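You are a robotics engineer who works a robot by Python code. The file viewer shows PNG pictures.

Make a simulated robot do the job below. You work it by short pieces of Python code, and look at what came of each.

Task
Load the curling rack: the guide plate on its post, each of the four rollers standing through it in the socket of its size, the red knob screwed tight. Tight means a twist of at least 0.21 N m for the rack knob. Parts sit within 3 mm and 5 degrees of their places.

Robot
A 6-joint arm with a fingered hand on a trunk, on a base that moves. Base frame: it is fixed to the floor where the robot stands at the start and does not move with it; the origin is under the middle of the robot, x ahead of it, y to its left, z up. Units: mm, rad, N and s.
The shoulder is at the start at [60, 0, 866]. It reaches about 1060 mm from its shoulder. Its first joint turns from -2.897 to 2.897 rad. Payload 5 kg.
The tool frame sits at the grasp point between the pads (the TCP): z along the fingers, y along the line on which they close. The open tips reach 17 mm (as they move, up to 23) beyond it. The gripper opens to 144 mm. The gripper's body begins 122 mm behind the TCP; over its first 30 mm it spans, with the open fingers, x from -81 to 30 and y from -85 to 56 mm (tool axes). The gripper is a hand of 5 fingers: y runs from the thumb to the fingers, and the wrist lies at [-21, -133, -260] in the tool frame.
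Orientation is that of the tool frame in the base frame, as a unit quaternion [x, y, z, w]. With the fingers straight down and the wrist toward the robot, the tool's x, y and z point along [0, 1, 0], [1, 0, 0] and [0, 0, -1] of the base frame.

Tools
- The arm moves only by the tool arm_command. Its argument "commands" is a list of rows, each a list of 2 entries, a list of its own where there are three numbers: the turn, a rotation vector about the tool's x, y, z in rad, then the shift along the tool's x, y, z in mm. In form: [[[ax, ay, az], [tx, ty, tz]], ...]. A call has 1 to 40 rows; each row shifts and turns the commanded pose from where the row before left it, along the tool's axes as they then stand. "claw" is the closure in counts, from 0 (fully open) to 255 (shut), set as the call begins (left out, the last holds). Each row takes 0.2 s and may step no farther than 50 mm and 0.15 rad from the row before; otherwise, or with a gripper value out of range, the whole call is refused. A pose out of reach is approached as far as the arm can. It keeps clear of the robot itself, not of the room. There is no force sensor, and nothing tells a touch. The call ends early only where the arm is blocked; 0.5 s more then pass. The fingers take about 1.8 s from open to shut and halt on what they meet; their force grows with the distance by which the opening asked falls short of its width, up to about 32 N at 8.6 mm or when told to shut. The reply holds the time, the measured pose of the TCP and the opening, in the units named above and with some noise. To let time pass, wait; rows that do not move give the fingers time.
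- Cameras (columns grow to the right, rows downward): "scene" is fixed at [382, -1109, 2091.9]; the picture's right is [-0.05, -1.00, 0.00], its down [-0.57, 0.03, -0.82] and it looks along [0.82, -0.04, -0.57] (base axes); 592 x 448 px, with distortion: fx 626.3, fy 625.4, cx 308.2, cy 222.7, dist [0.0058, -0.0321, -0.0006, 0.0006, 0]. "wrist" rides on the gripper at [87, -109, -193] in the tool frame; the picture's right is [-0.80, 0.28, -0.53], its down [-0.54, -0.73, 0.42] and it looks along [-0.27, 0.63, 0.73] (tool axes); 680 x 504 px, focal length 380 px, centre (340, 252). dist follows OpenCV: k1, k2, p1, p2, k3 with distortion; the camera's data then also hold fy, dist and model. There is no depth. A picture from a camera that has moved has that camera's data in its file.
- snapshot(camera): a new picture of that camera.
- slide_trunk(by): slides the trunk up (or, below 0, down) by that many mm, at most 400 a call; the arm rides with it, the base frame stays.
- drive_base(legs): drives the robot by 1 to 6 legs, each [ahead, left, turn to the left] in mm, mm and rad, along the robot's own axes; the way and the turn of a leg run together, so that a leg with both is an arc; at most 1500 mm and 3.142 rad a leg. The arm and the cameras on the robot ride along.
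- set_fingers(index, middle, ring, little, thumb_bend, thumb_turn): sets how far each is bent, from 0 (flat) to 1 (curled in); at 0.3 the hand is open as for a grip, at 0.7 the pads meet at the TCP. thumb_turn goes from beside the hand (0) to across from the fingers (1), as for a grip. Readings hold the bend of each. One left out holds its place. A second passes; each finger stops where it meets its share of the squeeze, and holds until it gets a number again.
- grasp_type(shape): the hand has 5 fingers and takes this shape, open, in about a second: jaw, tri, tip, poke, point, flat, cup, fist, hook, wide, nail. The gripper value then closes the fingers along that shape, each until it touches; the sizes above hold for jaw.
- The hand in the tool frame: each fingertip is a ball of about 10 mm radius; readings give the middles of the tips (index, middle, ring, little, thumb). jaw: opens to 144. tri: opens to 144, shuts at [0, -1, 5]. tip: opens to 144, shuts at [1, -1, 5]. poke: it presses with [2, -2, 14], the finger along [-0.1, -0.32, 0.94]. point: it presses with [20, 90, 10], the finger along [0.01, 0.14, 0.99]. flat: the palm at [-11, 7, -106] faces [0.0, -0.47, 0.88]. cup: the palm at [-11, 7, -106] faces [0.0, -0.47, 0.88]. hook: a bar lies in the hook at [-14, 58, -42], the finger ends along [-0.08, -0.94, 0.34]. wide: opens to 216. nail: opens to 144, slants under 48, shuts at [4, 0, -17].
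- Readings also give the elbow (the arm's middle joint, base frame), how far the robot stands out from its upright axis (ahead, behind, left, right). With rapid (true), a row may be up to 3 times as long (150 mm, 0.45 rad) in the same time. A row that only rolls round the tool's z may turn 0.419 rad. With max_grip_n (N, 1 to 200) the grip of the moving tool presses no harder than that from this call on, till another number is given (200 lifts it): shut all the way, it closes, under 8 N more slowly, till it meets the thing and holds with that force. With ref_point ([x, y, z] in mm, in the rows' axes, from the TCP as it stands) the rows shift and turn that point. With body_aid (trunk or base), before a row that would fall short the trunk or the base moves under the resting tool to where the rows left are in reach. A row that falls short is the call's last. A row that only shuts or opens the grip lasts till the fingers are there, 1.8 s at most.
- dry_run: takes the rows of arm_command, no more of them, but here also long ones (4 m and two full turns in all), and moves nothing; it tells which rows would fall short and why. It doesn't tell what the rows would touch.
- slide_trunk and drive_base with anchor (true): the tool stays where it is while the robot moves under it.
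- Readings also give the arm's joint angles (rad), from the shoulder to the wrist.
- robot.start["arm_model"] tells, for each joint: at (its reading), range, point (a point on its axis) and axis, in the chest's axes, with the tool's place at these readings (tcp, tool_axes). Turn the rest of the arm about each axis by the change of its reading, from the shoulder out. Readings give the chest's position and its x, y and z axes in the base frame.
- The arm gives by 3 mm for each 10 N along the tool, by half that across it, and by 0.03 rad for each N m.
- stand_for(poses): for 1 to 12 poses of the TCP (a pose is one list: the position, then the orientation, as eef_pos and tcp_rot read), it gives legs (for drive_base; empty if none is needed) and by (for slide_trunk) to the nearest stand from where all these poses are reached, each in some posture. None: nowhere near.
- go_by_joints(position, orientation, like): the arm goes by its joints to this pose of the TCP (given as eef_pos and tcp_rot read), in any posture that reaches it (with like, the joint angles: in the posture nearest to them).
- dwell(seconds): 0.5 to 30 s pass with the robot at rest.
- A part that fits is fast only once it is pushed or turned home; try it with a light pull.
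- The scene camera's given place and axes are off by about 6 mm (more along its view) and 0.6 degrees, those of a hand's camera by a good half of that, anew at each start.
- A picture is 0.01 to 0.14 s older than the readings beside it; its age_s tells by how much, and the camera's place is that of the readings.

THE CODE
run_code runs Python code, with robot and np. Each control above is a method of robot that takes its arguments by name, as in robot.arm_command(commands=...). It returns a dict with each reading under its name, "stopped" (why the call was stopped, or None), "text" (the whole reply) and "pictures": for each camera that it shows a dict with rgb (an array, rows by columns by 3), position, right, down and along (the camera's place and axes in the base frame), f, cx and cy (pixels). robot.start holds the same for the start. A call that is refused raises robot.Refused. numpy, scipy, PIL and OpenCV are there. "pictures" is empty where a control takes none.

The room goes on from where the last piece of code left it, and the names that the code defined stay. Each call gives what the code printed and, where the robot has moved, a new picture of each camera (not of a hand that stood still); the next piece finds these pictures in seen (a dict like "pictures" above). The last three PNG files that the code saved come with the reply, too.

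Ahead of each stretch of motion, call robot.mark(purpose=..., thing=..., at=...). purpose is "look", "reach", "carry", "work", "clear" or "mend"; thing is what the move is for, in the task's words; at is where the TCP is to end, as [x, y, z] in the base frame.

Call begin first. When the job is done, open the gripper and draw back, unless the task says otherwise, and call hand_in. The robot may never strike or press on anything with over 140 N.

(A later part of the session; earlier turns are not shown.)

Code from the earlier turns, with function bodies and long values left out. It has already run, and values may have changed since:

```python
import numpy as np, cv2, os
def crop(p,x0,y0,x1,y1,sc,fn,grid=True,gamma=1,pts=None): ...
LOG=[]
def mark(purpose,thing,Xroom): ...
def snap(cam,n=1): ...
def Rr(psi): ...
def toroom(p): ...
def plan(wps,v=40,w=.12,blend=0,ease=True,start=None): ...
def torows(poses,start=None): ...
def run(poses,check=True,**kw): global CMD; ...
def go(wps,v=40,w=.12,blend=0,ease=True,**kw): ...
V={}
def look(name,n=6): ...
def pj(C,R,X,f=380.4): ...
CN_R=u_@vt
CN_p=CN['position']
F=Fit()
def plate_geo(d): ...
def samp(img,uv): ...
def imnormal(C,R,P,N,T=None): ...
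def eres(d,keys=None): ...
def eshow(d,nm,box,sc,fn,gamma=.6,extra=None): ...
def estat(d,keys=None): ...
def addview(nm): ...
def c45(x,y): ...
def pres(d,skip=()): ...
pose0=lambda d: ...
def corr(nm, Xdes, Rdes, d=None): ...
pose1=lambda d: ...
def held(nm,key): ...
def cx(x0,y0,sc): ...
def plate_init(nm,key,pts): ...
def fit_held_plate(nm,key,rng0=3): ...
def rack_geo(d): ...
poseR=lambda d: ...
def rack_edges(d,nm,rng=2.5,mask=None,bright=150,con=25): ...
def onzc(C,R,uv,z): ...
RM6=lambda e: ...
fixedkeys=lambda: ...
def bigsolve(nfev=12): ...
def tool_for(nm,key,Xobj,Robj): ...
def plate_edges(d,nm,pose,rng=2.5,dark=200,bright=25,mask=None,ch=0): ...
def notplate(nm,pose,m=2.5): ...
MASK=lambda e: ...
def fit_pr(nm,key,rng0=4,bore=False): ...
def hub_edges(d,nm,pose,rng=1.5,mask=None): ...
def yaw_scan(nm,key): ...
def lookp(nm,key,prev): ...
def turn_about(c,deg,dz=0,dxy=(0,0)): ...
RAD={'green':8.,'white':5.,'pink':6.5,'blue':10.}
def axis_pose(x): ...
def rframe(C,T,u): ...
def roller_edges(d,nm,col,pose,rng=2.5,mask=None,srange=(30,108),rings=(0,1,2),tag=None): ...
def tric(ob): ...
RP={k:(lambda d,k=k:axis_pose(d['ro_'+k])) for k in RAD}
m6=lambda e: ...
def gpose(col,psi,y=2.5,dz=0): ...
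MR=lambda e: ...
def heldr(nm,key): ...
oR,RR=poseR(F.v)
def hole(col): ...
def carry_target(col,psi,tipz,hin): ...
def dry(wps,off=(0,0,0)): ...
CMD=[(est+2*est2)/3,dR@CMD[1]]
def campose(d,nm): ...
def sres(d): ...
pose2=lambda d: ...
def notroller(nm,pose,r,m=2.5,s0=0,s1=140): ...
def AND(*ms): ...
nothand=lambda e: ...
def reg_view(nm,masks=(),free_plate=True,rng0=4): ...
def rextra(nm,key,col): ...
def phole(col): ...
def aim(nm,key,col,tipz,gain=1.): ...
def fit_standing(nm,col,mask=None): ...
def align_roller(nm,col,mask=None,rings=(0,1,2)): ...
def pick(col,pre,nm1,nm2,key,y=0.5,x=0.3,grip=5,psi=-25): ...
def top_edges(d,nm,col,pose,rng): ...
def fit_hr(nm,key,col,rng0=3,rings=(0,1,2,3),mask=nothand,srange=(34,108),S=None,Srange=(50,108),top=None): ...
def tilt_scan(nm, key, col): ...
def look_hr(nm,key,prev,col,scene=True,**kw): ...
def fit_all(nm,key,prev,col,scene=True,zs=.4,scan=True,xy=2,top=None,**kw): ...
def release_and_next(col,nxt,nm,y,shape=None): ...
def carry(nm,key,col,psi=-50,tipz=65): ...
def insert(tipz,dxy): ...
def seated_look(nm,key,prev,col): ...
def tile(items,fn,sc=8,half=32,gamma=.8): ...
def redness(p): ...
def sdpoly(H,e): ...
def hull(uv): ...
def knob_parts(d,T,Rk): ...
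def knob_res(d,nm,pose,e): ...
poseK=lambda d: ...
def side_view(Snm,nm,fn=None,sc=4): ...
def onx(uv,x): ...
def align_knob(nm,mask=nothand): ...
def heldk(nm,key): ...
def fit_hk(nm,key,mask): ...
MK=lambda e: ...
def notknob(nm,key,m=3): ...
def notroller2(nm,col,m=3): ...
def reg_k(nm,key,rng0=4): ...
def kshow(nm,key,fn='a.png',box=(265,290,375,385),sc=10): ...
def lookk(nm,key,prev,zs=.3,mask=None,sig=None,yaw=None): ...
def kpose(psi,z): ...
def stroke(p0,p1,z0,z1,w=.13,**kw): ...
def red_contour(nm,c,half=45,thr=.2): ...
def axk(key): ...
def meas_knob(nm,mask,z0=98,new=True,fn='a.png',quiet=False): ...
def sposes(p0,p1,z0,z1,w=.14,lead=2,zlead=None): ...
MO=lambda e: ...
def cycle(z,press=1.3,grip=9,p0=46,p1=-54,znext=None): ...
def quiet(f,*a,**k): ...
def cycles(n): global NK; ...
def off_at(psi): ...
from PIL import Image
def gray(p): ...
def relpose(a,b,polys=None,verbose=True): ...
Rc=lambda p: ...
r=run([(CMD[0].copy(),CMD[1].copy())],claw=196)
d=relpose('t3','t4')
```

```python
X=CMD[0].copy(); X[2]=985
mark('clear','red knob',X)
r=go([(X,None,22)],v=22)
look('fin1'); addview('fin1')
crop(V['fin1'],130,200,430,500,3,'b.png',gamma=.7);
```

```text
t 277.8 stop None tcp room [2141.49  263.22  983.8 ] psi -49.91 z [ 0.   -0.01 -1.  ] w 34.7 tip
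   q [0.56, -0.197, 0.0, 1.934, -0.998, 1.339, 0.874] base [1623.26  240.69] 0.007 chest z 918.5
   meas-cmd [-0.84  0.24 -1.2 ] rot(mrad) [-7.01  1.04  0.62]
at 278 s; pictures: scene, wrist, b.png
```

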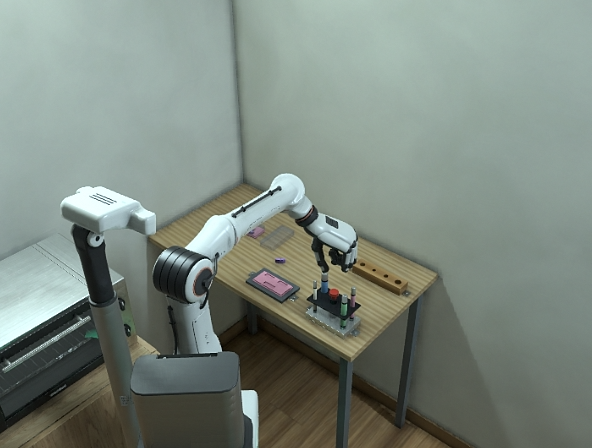

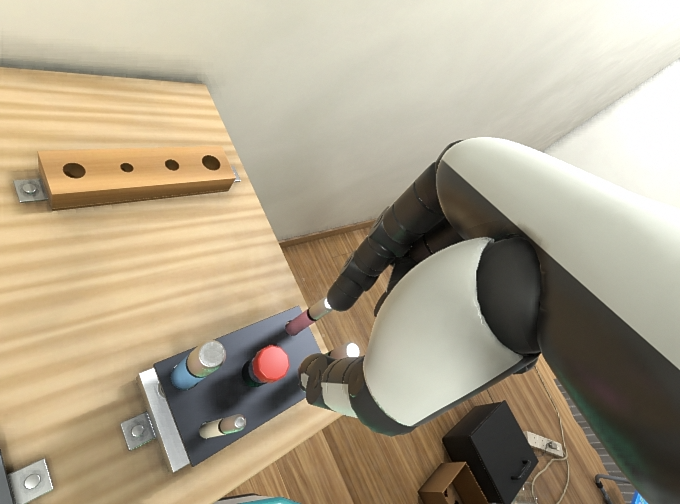

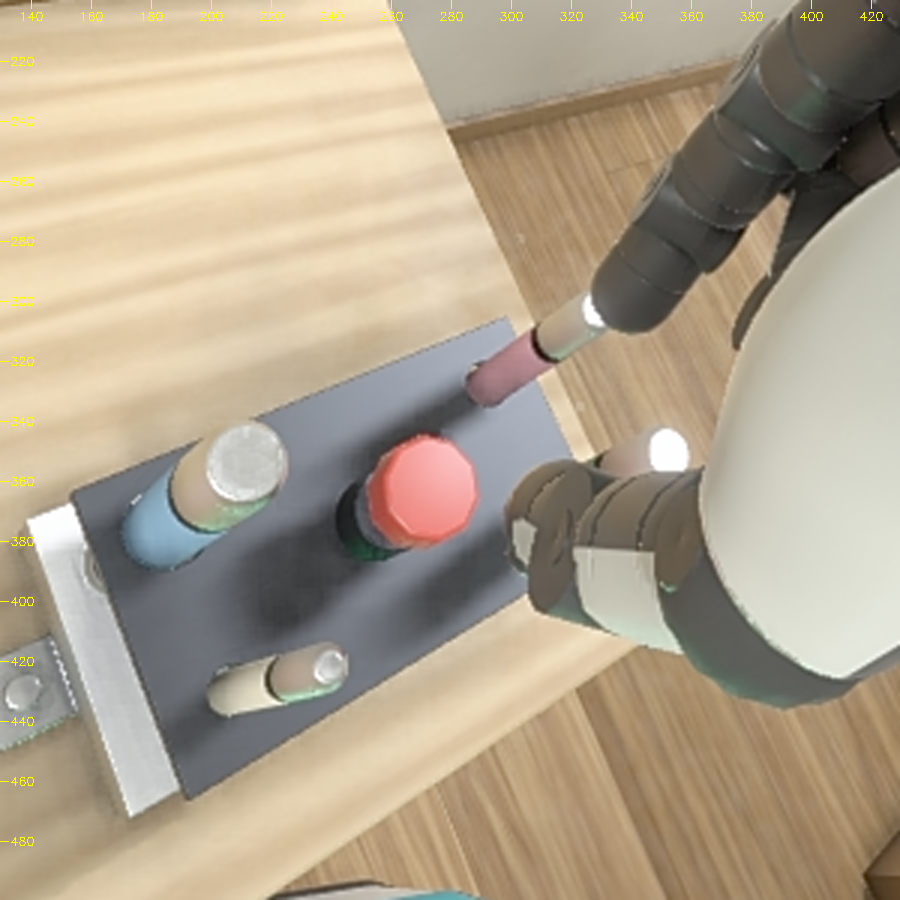

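```python
pts=np.array([oR+[x_,y_,z_] for x_,y_,z_ in [(22,52,123),(-22,52,123),(22,-52,123),(-22,-52,123),(0,0,96),(-40,-80,0),(-40,80,0)]])
for X,ps in [((2020,200,1010),-30),((2020,180,1010),-20),((2030,160,1010),-20),((2020,220,1010),-50),((2020,170,1010),-40)]:
    R_=Rr(ps); C_=np.array(X)+R_@CN_p; Y=(pts-C_)@(R_@CN_R)
    uv=np.c_[340+380*Y[:,0]/Y[:,2],252+380*Y[:,1]/Y[:,2]]
    print(X,ps,uv.round().astype(int).tolist(), robot.dry_run(commands=torows(plan([(X,ps,35)])))['text'][:60])
```

```text
(2020, 200, 1010) -30 [[121, 180], [116, 230], [251, 204], [254, 247], [184, 231], [238, 311], [64, 307]] would fall short: row 4, 5, 6 (row 4: the arm would meet the
(2020, 180, 1010) -20 [[133, 160], [118, 204], [256, 202], [251, 242], [187, 219], [233, 312], [64, 279]] would fall short: row 4, 5, 6, 7 (row 4: the arm would meet 
(2030, 160, 1010) -20 [[101, 160], [82, 206], [234, 204], [227, 246], [160, 221], [214, 317], [33, 284]] would fall short: row 4, 5, 6, 7 (row 4: the arm would meet 
(2020, 220, 1010) -50 [[78, 223], [97, 280], [219, 204], [238, 249], [159, 252], [229, 305], [55, 361]] would fall short: row 4, 5, 6 (row 4: the arm would meet the
(2020, 170, 1010) -40 [[26, 198], [29, 258], [189, 202], [198, 250], [116, 243], [198, 314], [-5, 344]] would fall short: row 4, 5, 6, 7 (row 4: the arm would meet
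at 278 s; pictures: scene, wrist
```

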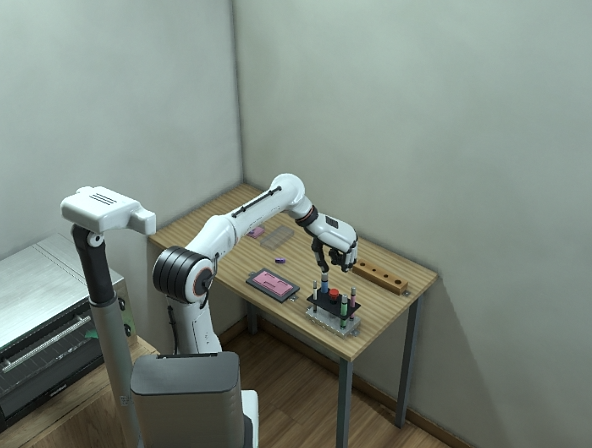

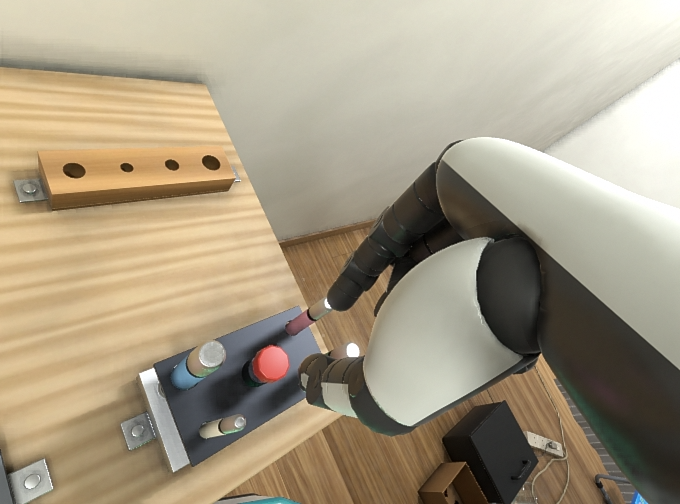

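```python
for X,ps in [((2080,220,1040),-50),((2080,200,1040),-40),((2080,190,1050),-30),((2070,200,1060),-50),((2060,200,1060),-40),((2090,190,1040),-30),((2090,170,1040),-20)]:
    R_=Rr(ps); C_=np.array(X)+R_@CN_p; Y=(pts-C_)@(R_@CN_R)
    uv=np.c_[340+380*Y[:,0]/Y[:,2],252+380*Y[:,1]/Y[:,2]]
    print(X,ps,uv.round().astype(int).tolist(), robot.dry_run(commands=torows(plan([(X,ps,35)])))['text'][:90])
```

```text
(2080, 220, 1040) -50 [[101, 316], [120, 374], [233, 279], [252, 324], [176, 330], [240, 361], [75, 433]] every row is in reach
fingertips at the last pose, as now bent (base frame): [[1681.0, -12
(2080, 200, 1040) -40 [[87, 293], [92, 354], [227, 279], [238, 327], [162, 322], [228, 369], [47, 414]] every row is in reach
fingertips at the last pose, as now bent (base frame): [[1672.0, -12
(2080, 190, 1050) -30 [[94, 271], [87, 328], [228, 280], [230, 327], [160, 311], [220, 374], [40, 386]] would fall short: row 6 (row 6: the arm would meet the robot's body; short by 6.0 mm and 0
(2070, 200, 1060) -50 [[63, 320], [81, 378], [202, 283], [219, 328], [143, 333], [215, 364], [44, 436]] every row is in reach
fingertips at the last pose, as now bent (base frame): [[1660.0, -12
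(2060, 200, 1060) -40 [[83, 278], [88, 333], [216, 268], [226, 312], [154, 307], [219, 356], [47, 394]] would fall short: row 5, 6 (row 5: the arm would meet the robot's body; short by 19.0 mm a
(2090, 190, 1040) -30 [[93, 278], [86, 338], [232, 287], [234, 336], [161, 319], [223, 381], [38, 396]] every row is in reach
fingertips at the last pose, as now bent (base frame): [[1677.0, -12
(2090, 170, 1040) -20 [[89, 248], [68, 302], [225, 279], [217, 328], [150, 301], [206, 380], [21, 361]] every row is in reach
fingertips at the last pose, as now bent (base frame): [[1668.0, -13
at 278 s; pictures: scene, wrist
```

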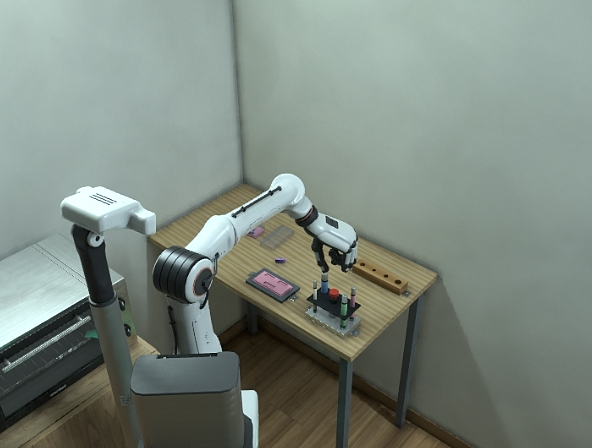

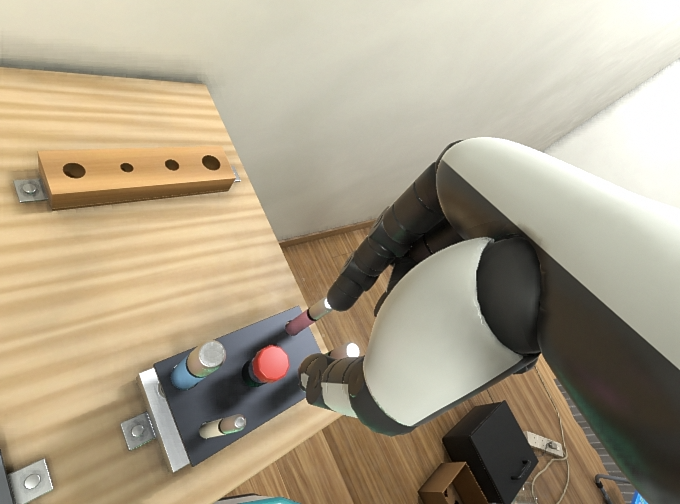

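```python
X=np.array([2085,215,1045.])
mark('clear','red knob',X)
r=go([(X,-48,30)],claw=0,max_grip_n=200)
look('fin2',10); addview('fin2')
nm='fin2'
for it in range(4):
    rg=[4,3,2,1.2][it]
    h_=cv2.convexHull(pj(*campose(F.v,nm),np.vstack(knob_parts(F.v,*axk('k_t4')(F.v)))).astype(np.float32))
    nk=lambda e:np.array([cv2.pointPolygonTest(h_,(float(a),float(b)),True)<-3 for a,b in e])
    mk=AND(nk,*[notroller(nm,RP[k],RAD[k]+1,3,0,72) for k in RAD])
    plate_edges(F.v,nm,pose2,rng=rg,mask=mk)
    rack_edges(F.v,nm,rng=rg,mask=AND(mk,notplate(nm,pose2,2.),*[notroller(nm,RP[k],RAD[k],1,0,125) for k in RAD]),bright=110,con=20)
    F.solve(lambda d:eres(d,[(nm,'plate'),(nm,'rack')]),free=['v_'+nm,'plate2'],nfev=8)
print('plate',F.v['plate2'][:3]-oR,F.v['plate2'][3:])
for col in RAD: fit_standing(nm,col)
eshow(F.v,nm,(60,240,300,460),4,'a.png',gamma=.7)
crop(V['fin2'],60,240,300,460,4,'b.png',gamma=.7)
s_=snap('scene',10); crop(s_,295,260,370,340,10,'c.png',gamma=.7);
```

```text
t 279.4 stop None tcp room [2083.08  215.8  1045.1 ] psi -48.07 z [ 0.   -0.01 -1.  ] w 143.9 tip
   q [0.682, -0.382, 0.0, 1.943, -0.944, 1.419, 0.6] base [1623.26  240.69] 0.007 chest z 918.5
   meas-cmd [-1.92  0.8   0.1 ] rot(mrad) [-5.79 -2.55 -1.27]
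plate [ 0.14 -0.23 53.69] [-88.93  -0.42   0.17]
green top rel socket [  0.27   0.13 124.31] [1.35 1.77] [0.11 0.31 0.38 2.2  5.02]
white top rel socket [ -0.88  -2.02 120.97] [10.29  2.18] [0.11 0.2  0.2  2.57 4.5 ]
pink top rel socket [ -0.24   1.58 125.12] [-0.39 -6.6 ] [0.11 0.27 0.28 2.55 5.14]
blue top rel socket [ -0.58  -0.46 123.49] [6.73 3.32] [0.1  0.13 0.17 2.33 2.82]
at 279 s; pictures: scene, wrist, a.png, b.png, c.png
```

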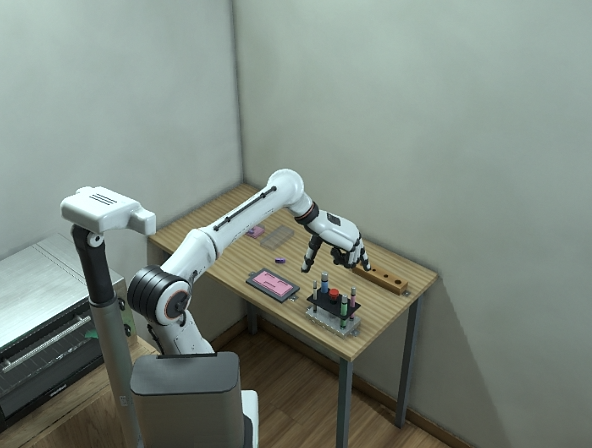

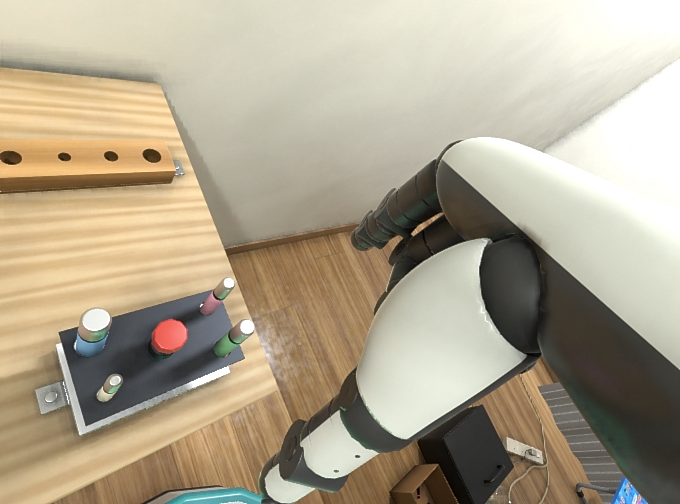

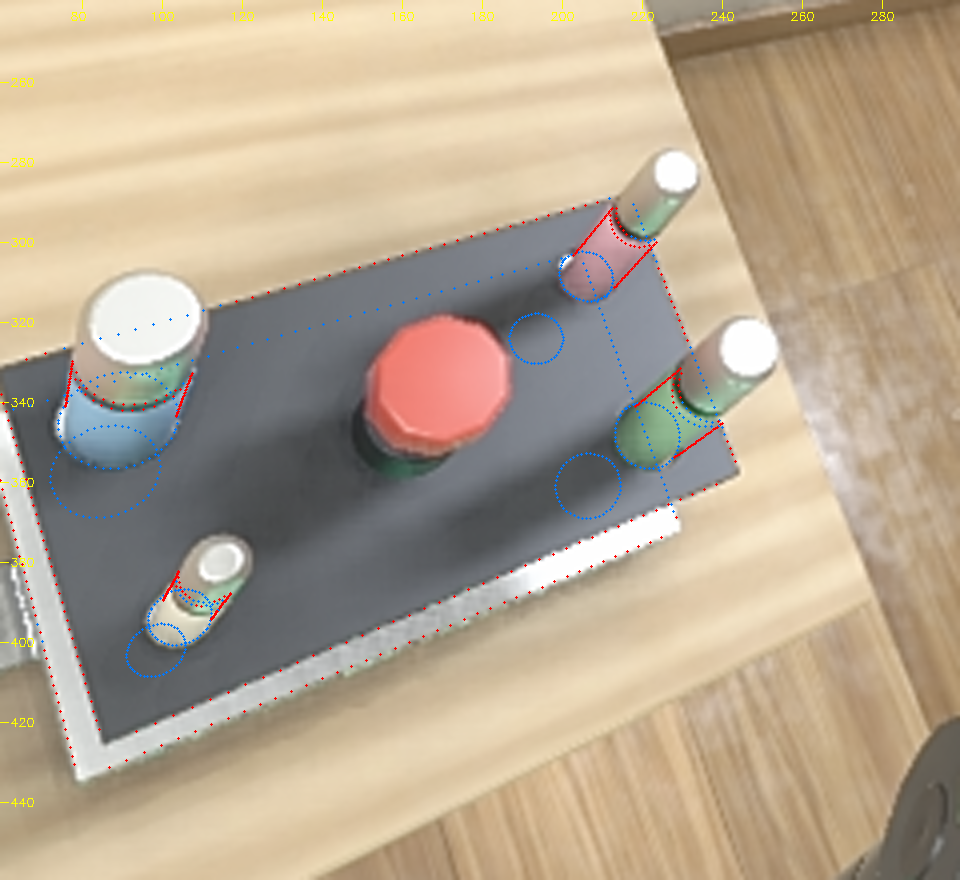

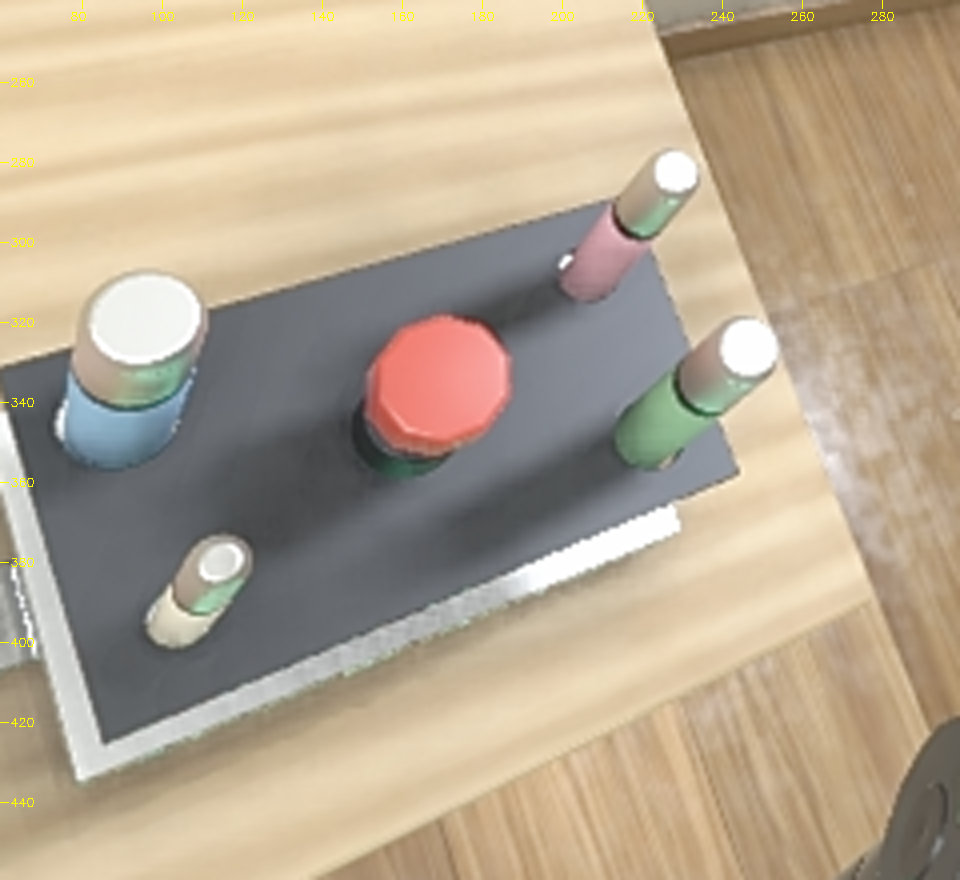

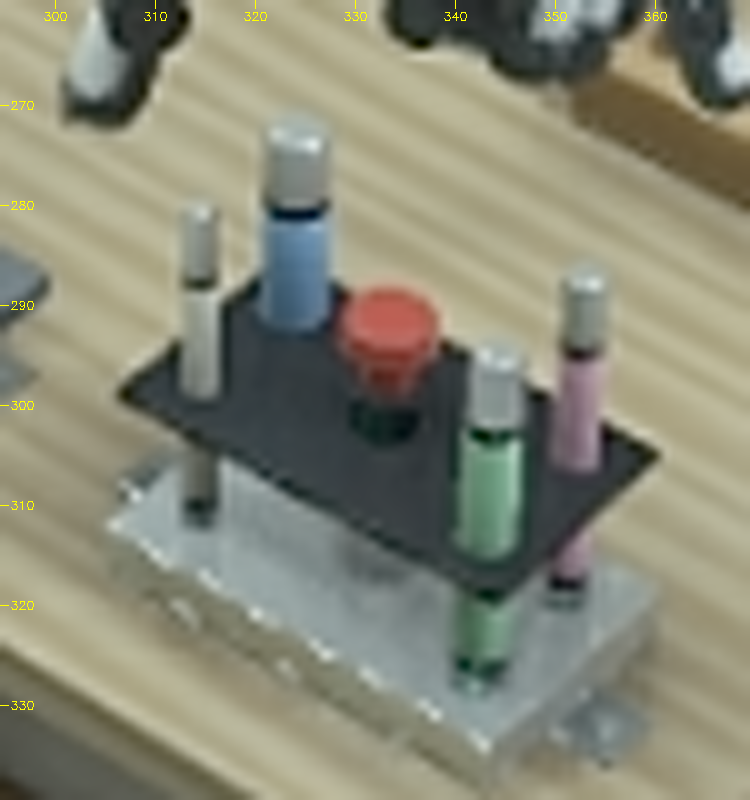

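```python
print([k for k in V if V[k]['rgb'].shape[0]==448])
g_=s_['rgbf'].mean(2)
def band(u,v0,v1):
    pr=g_[v0:v1+1,u-1:u+2].mean(1); i=np.argmin(pr); 
    a_,b_,c_=pr[i-1:i+2]; return v0+i+.5*(a_-c_)/(a_-2*b_+c_)
obs={'white':(band(314,284,291),band(314,308,313)),'blue':(band(324,277,284),None),'green':(band(344,299,306),band(343,323,329)),'pink':(band(353,291,298),band(351,315,320))}
print(obs)
sr=toroom(s_)
def ps_(X):
    Y=(np.atleast_2d(X)-sr['position'])@Rc(sr); return np.c_[308.2+626.3*Y[:,0]/Y[:,2],222.7+625.4*Y[:,1]/Y[:,2]]
dv=-sr['along'].copy(); dv[2]=0; dv/=np.linalg.norm(dv)
for col in obs:
    P0=hole(col)+dv*RAD[col]*.9
    v_up=ps_(P0+[0,0,95])[0,1]; sc_=(ps_(P0+[0,0,96])[0,1]-v_up)
    print(col,'upper band height (common offset) %.1f'%(95+(obs[col][0]-v_up)/sc_), 'px/mm %.2f'%sc_)
```

```text
['S0', 'Sg4', 'Sg5', 'Sg6', 'Sg7', 'Sg8', 'Sg9', 'Sw7', 'Sk4', 'Sk5', 'Sb4', 'Sn4']
{'white': (np.float64(287.8502833992243), np.float64(310.1099913790822)), 'blue': (np.float64(281.0067014838569), None), 'green': (np.float64(303.24842089414597), np.float64(326.50632905960083)), 'pink': (np.float64(294.87020295858383), np.float64(317.9564918987453))}
white upper band height (common offset) 81.1 px/mm -0.26
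blue upper band height (common offset) 82.2 px/mm -0.26
green upper band height (common offset) 83.1 px/mm -0.26
pink upper band height (common offset) 83.4 px/mm -0.26
at 279 s; pictures: none, as the robot has not moved
```

```python
for nm_ in ['Sk5','Sb4','Sn4']:
    g_=V[nm_]['rgbf'].mean(2)
    print(nm_,np.round([band(314,284,291),band(324,277,284),band(344,299,306),band(353,291,298),band(314,308,313),band(343,323,329),band(351,315,320)],2))
g_=s_['rgbf'].mean(2)
print('now',np.round([band(314,284,291),band(324,277,284),band(344,299,306),band(353,291,298),band(314,308,313),band(343,323,329),band(351,315,320)],2))
A_=V['S0']['rgbf'][170:370,140:450]; B_=s_['rgbf'][170:370,140:450]
Image.fromarray(cv2.resize(np.vstack([A_,B_]).astype(np.uint8),None,fx=3,fy=3,interpolation=cv2.INTER_CUBIC)).save('a.png')
```

```text
Traceback (most recent call last):
  File "code103", line 4, in <module>
    print(nm_,np.round([band(314,284,291),band(324,277,284),band(344,299,306),band(353,291,298),band(314,308,313),band(343,323,329),band(351,315,320)],2))
                                                                              ~~~~^^^^^^^^^^^^^
  File "code102", line 7, in band
    a_,b_,c_=pr[i-1:i+2]; return v0+i+.5*(a_-c_)/(a_-2*b_+c_)
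    ^^^^^^^^
ValueError: not enough values to unpack (expected 3, got 2)
at 279 s; pictures: none, as the robot has not moved
```

```python
def bands():
    o=[]
    for a in [(314,284,291),(324,277,284),(344,299,306),(353,291,298),(314,308,313),(343,323,329),(351,315,320)]:
        try: o.append(round(float(band(*a)),2))
        except Exception: o.append(None)
    return o
for nm_ in ['Sk5','Sb4','Sn4']:
    g_=V[nm_]['rgbf'].mean(2); print(nm_,bands())
g_=s_['rgbf'].mean(2); print('now',bands())
A_=V['S0']['rgbf'][170:370,140:450]; B_=s_['rgbf'][170:370,140:450]
Image.fromarray(cv2.resize(np.vstack([A_,B_]).astype(np.uint8),None,fx=3,fy=3,interpolation=cv2.INTER_CUBIC)).save('a.png')
```

```text
Sk5 [287.26, 278.74, 303.76, None, 309.99, 326.59, 319.35]
Sb4 [287.17, 283.03, 303.76, 294.95, 309.99, 326.6, 318.03]
Sn4 [287.19, 281.08, 303.76, 294.96, 309.99, 326.6, 318.04]
now [287.85, 281.01, 303.25, 294.87, 310.11, 326.51, 317.96]
at 279 s; pictures: a.png
```

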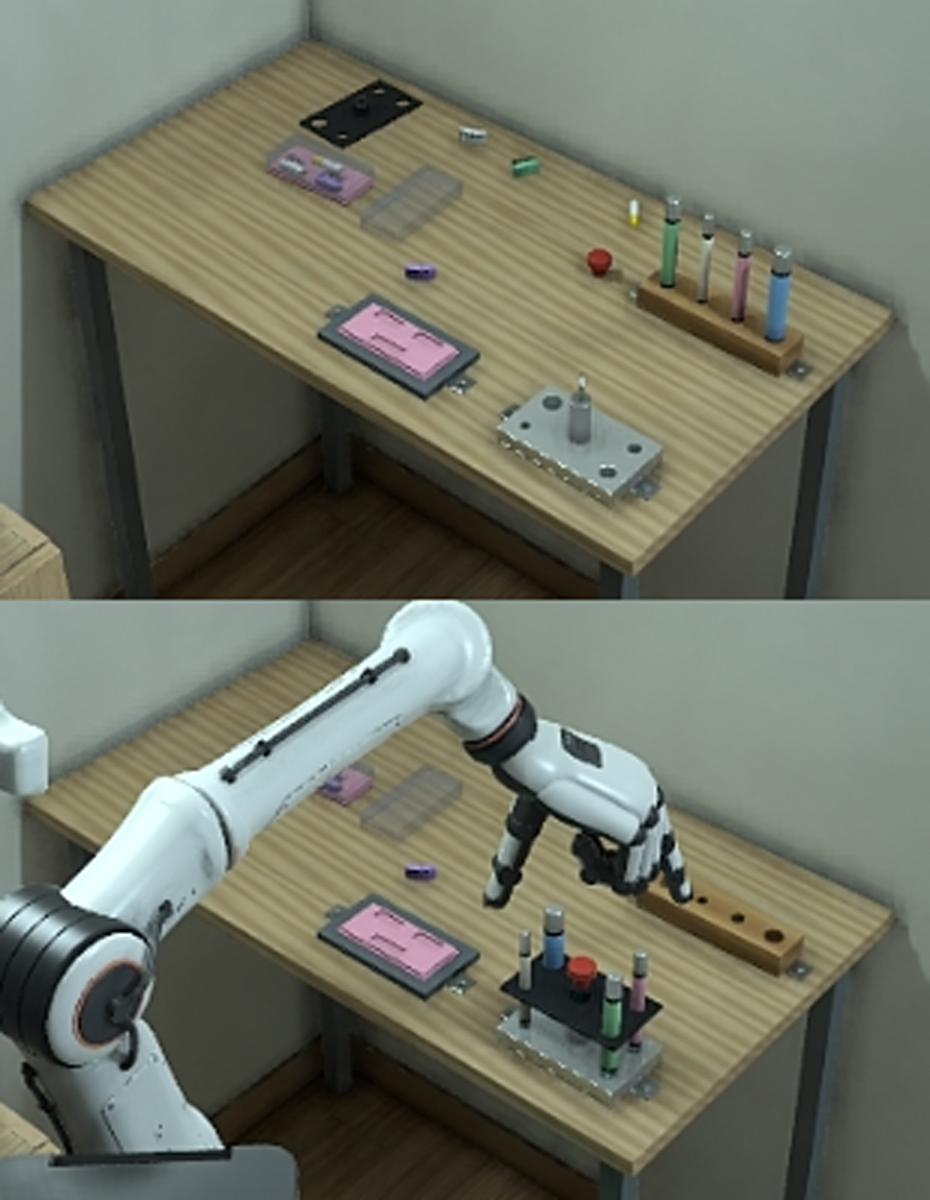

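Request:
hand_in()

```text
Handed in.
```

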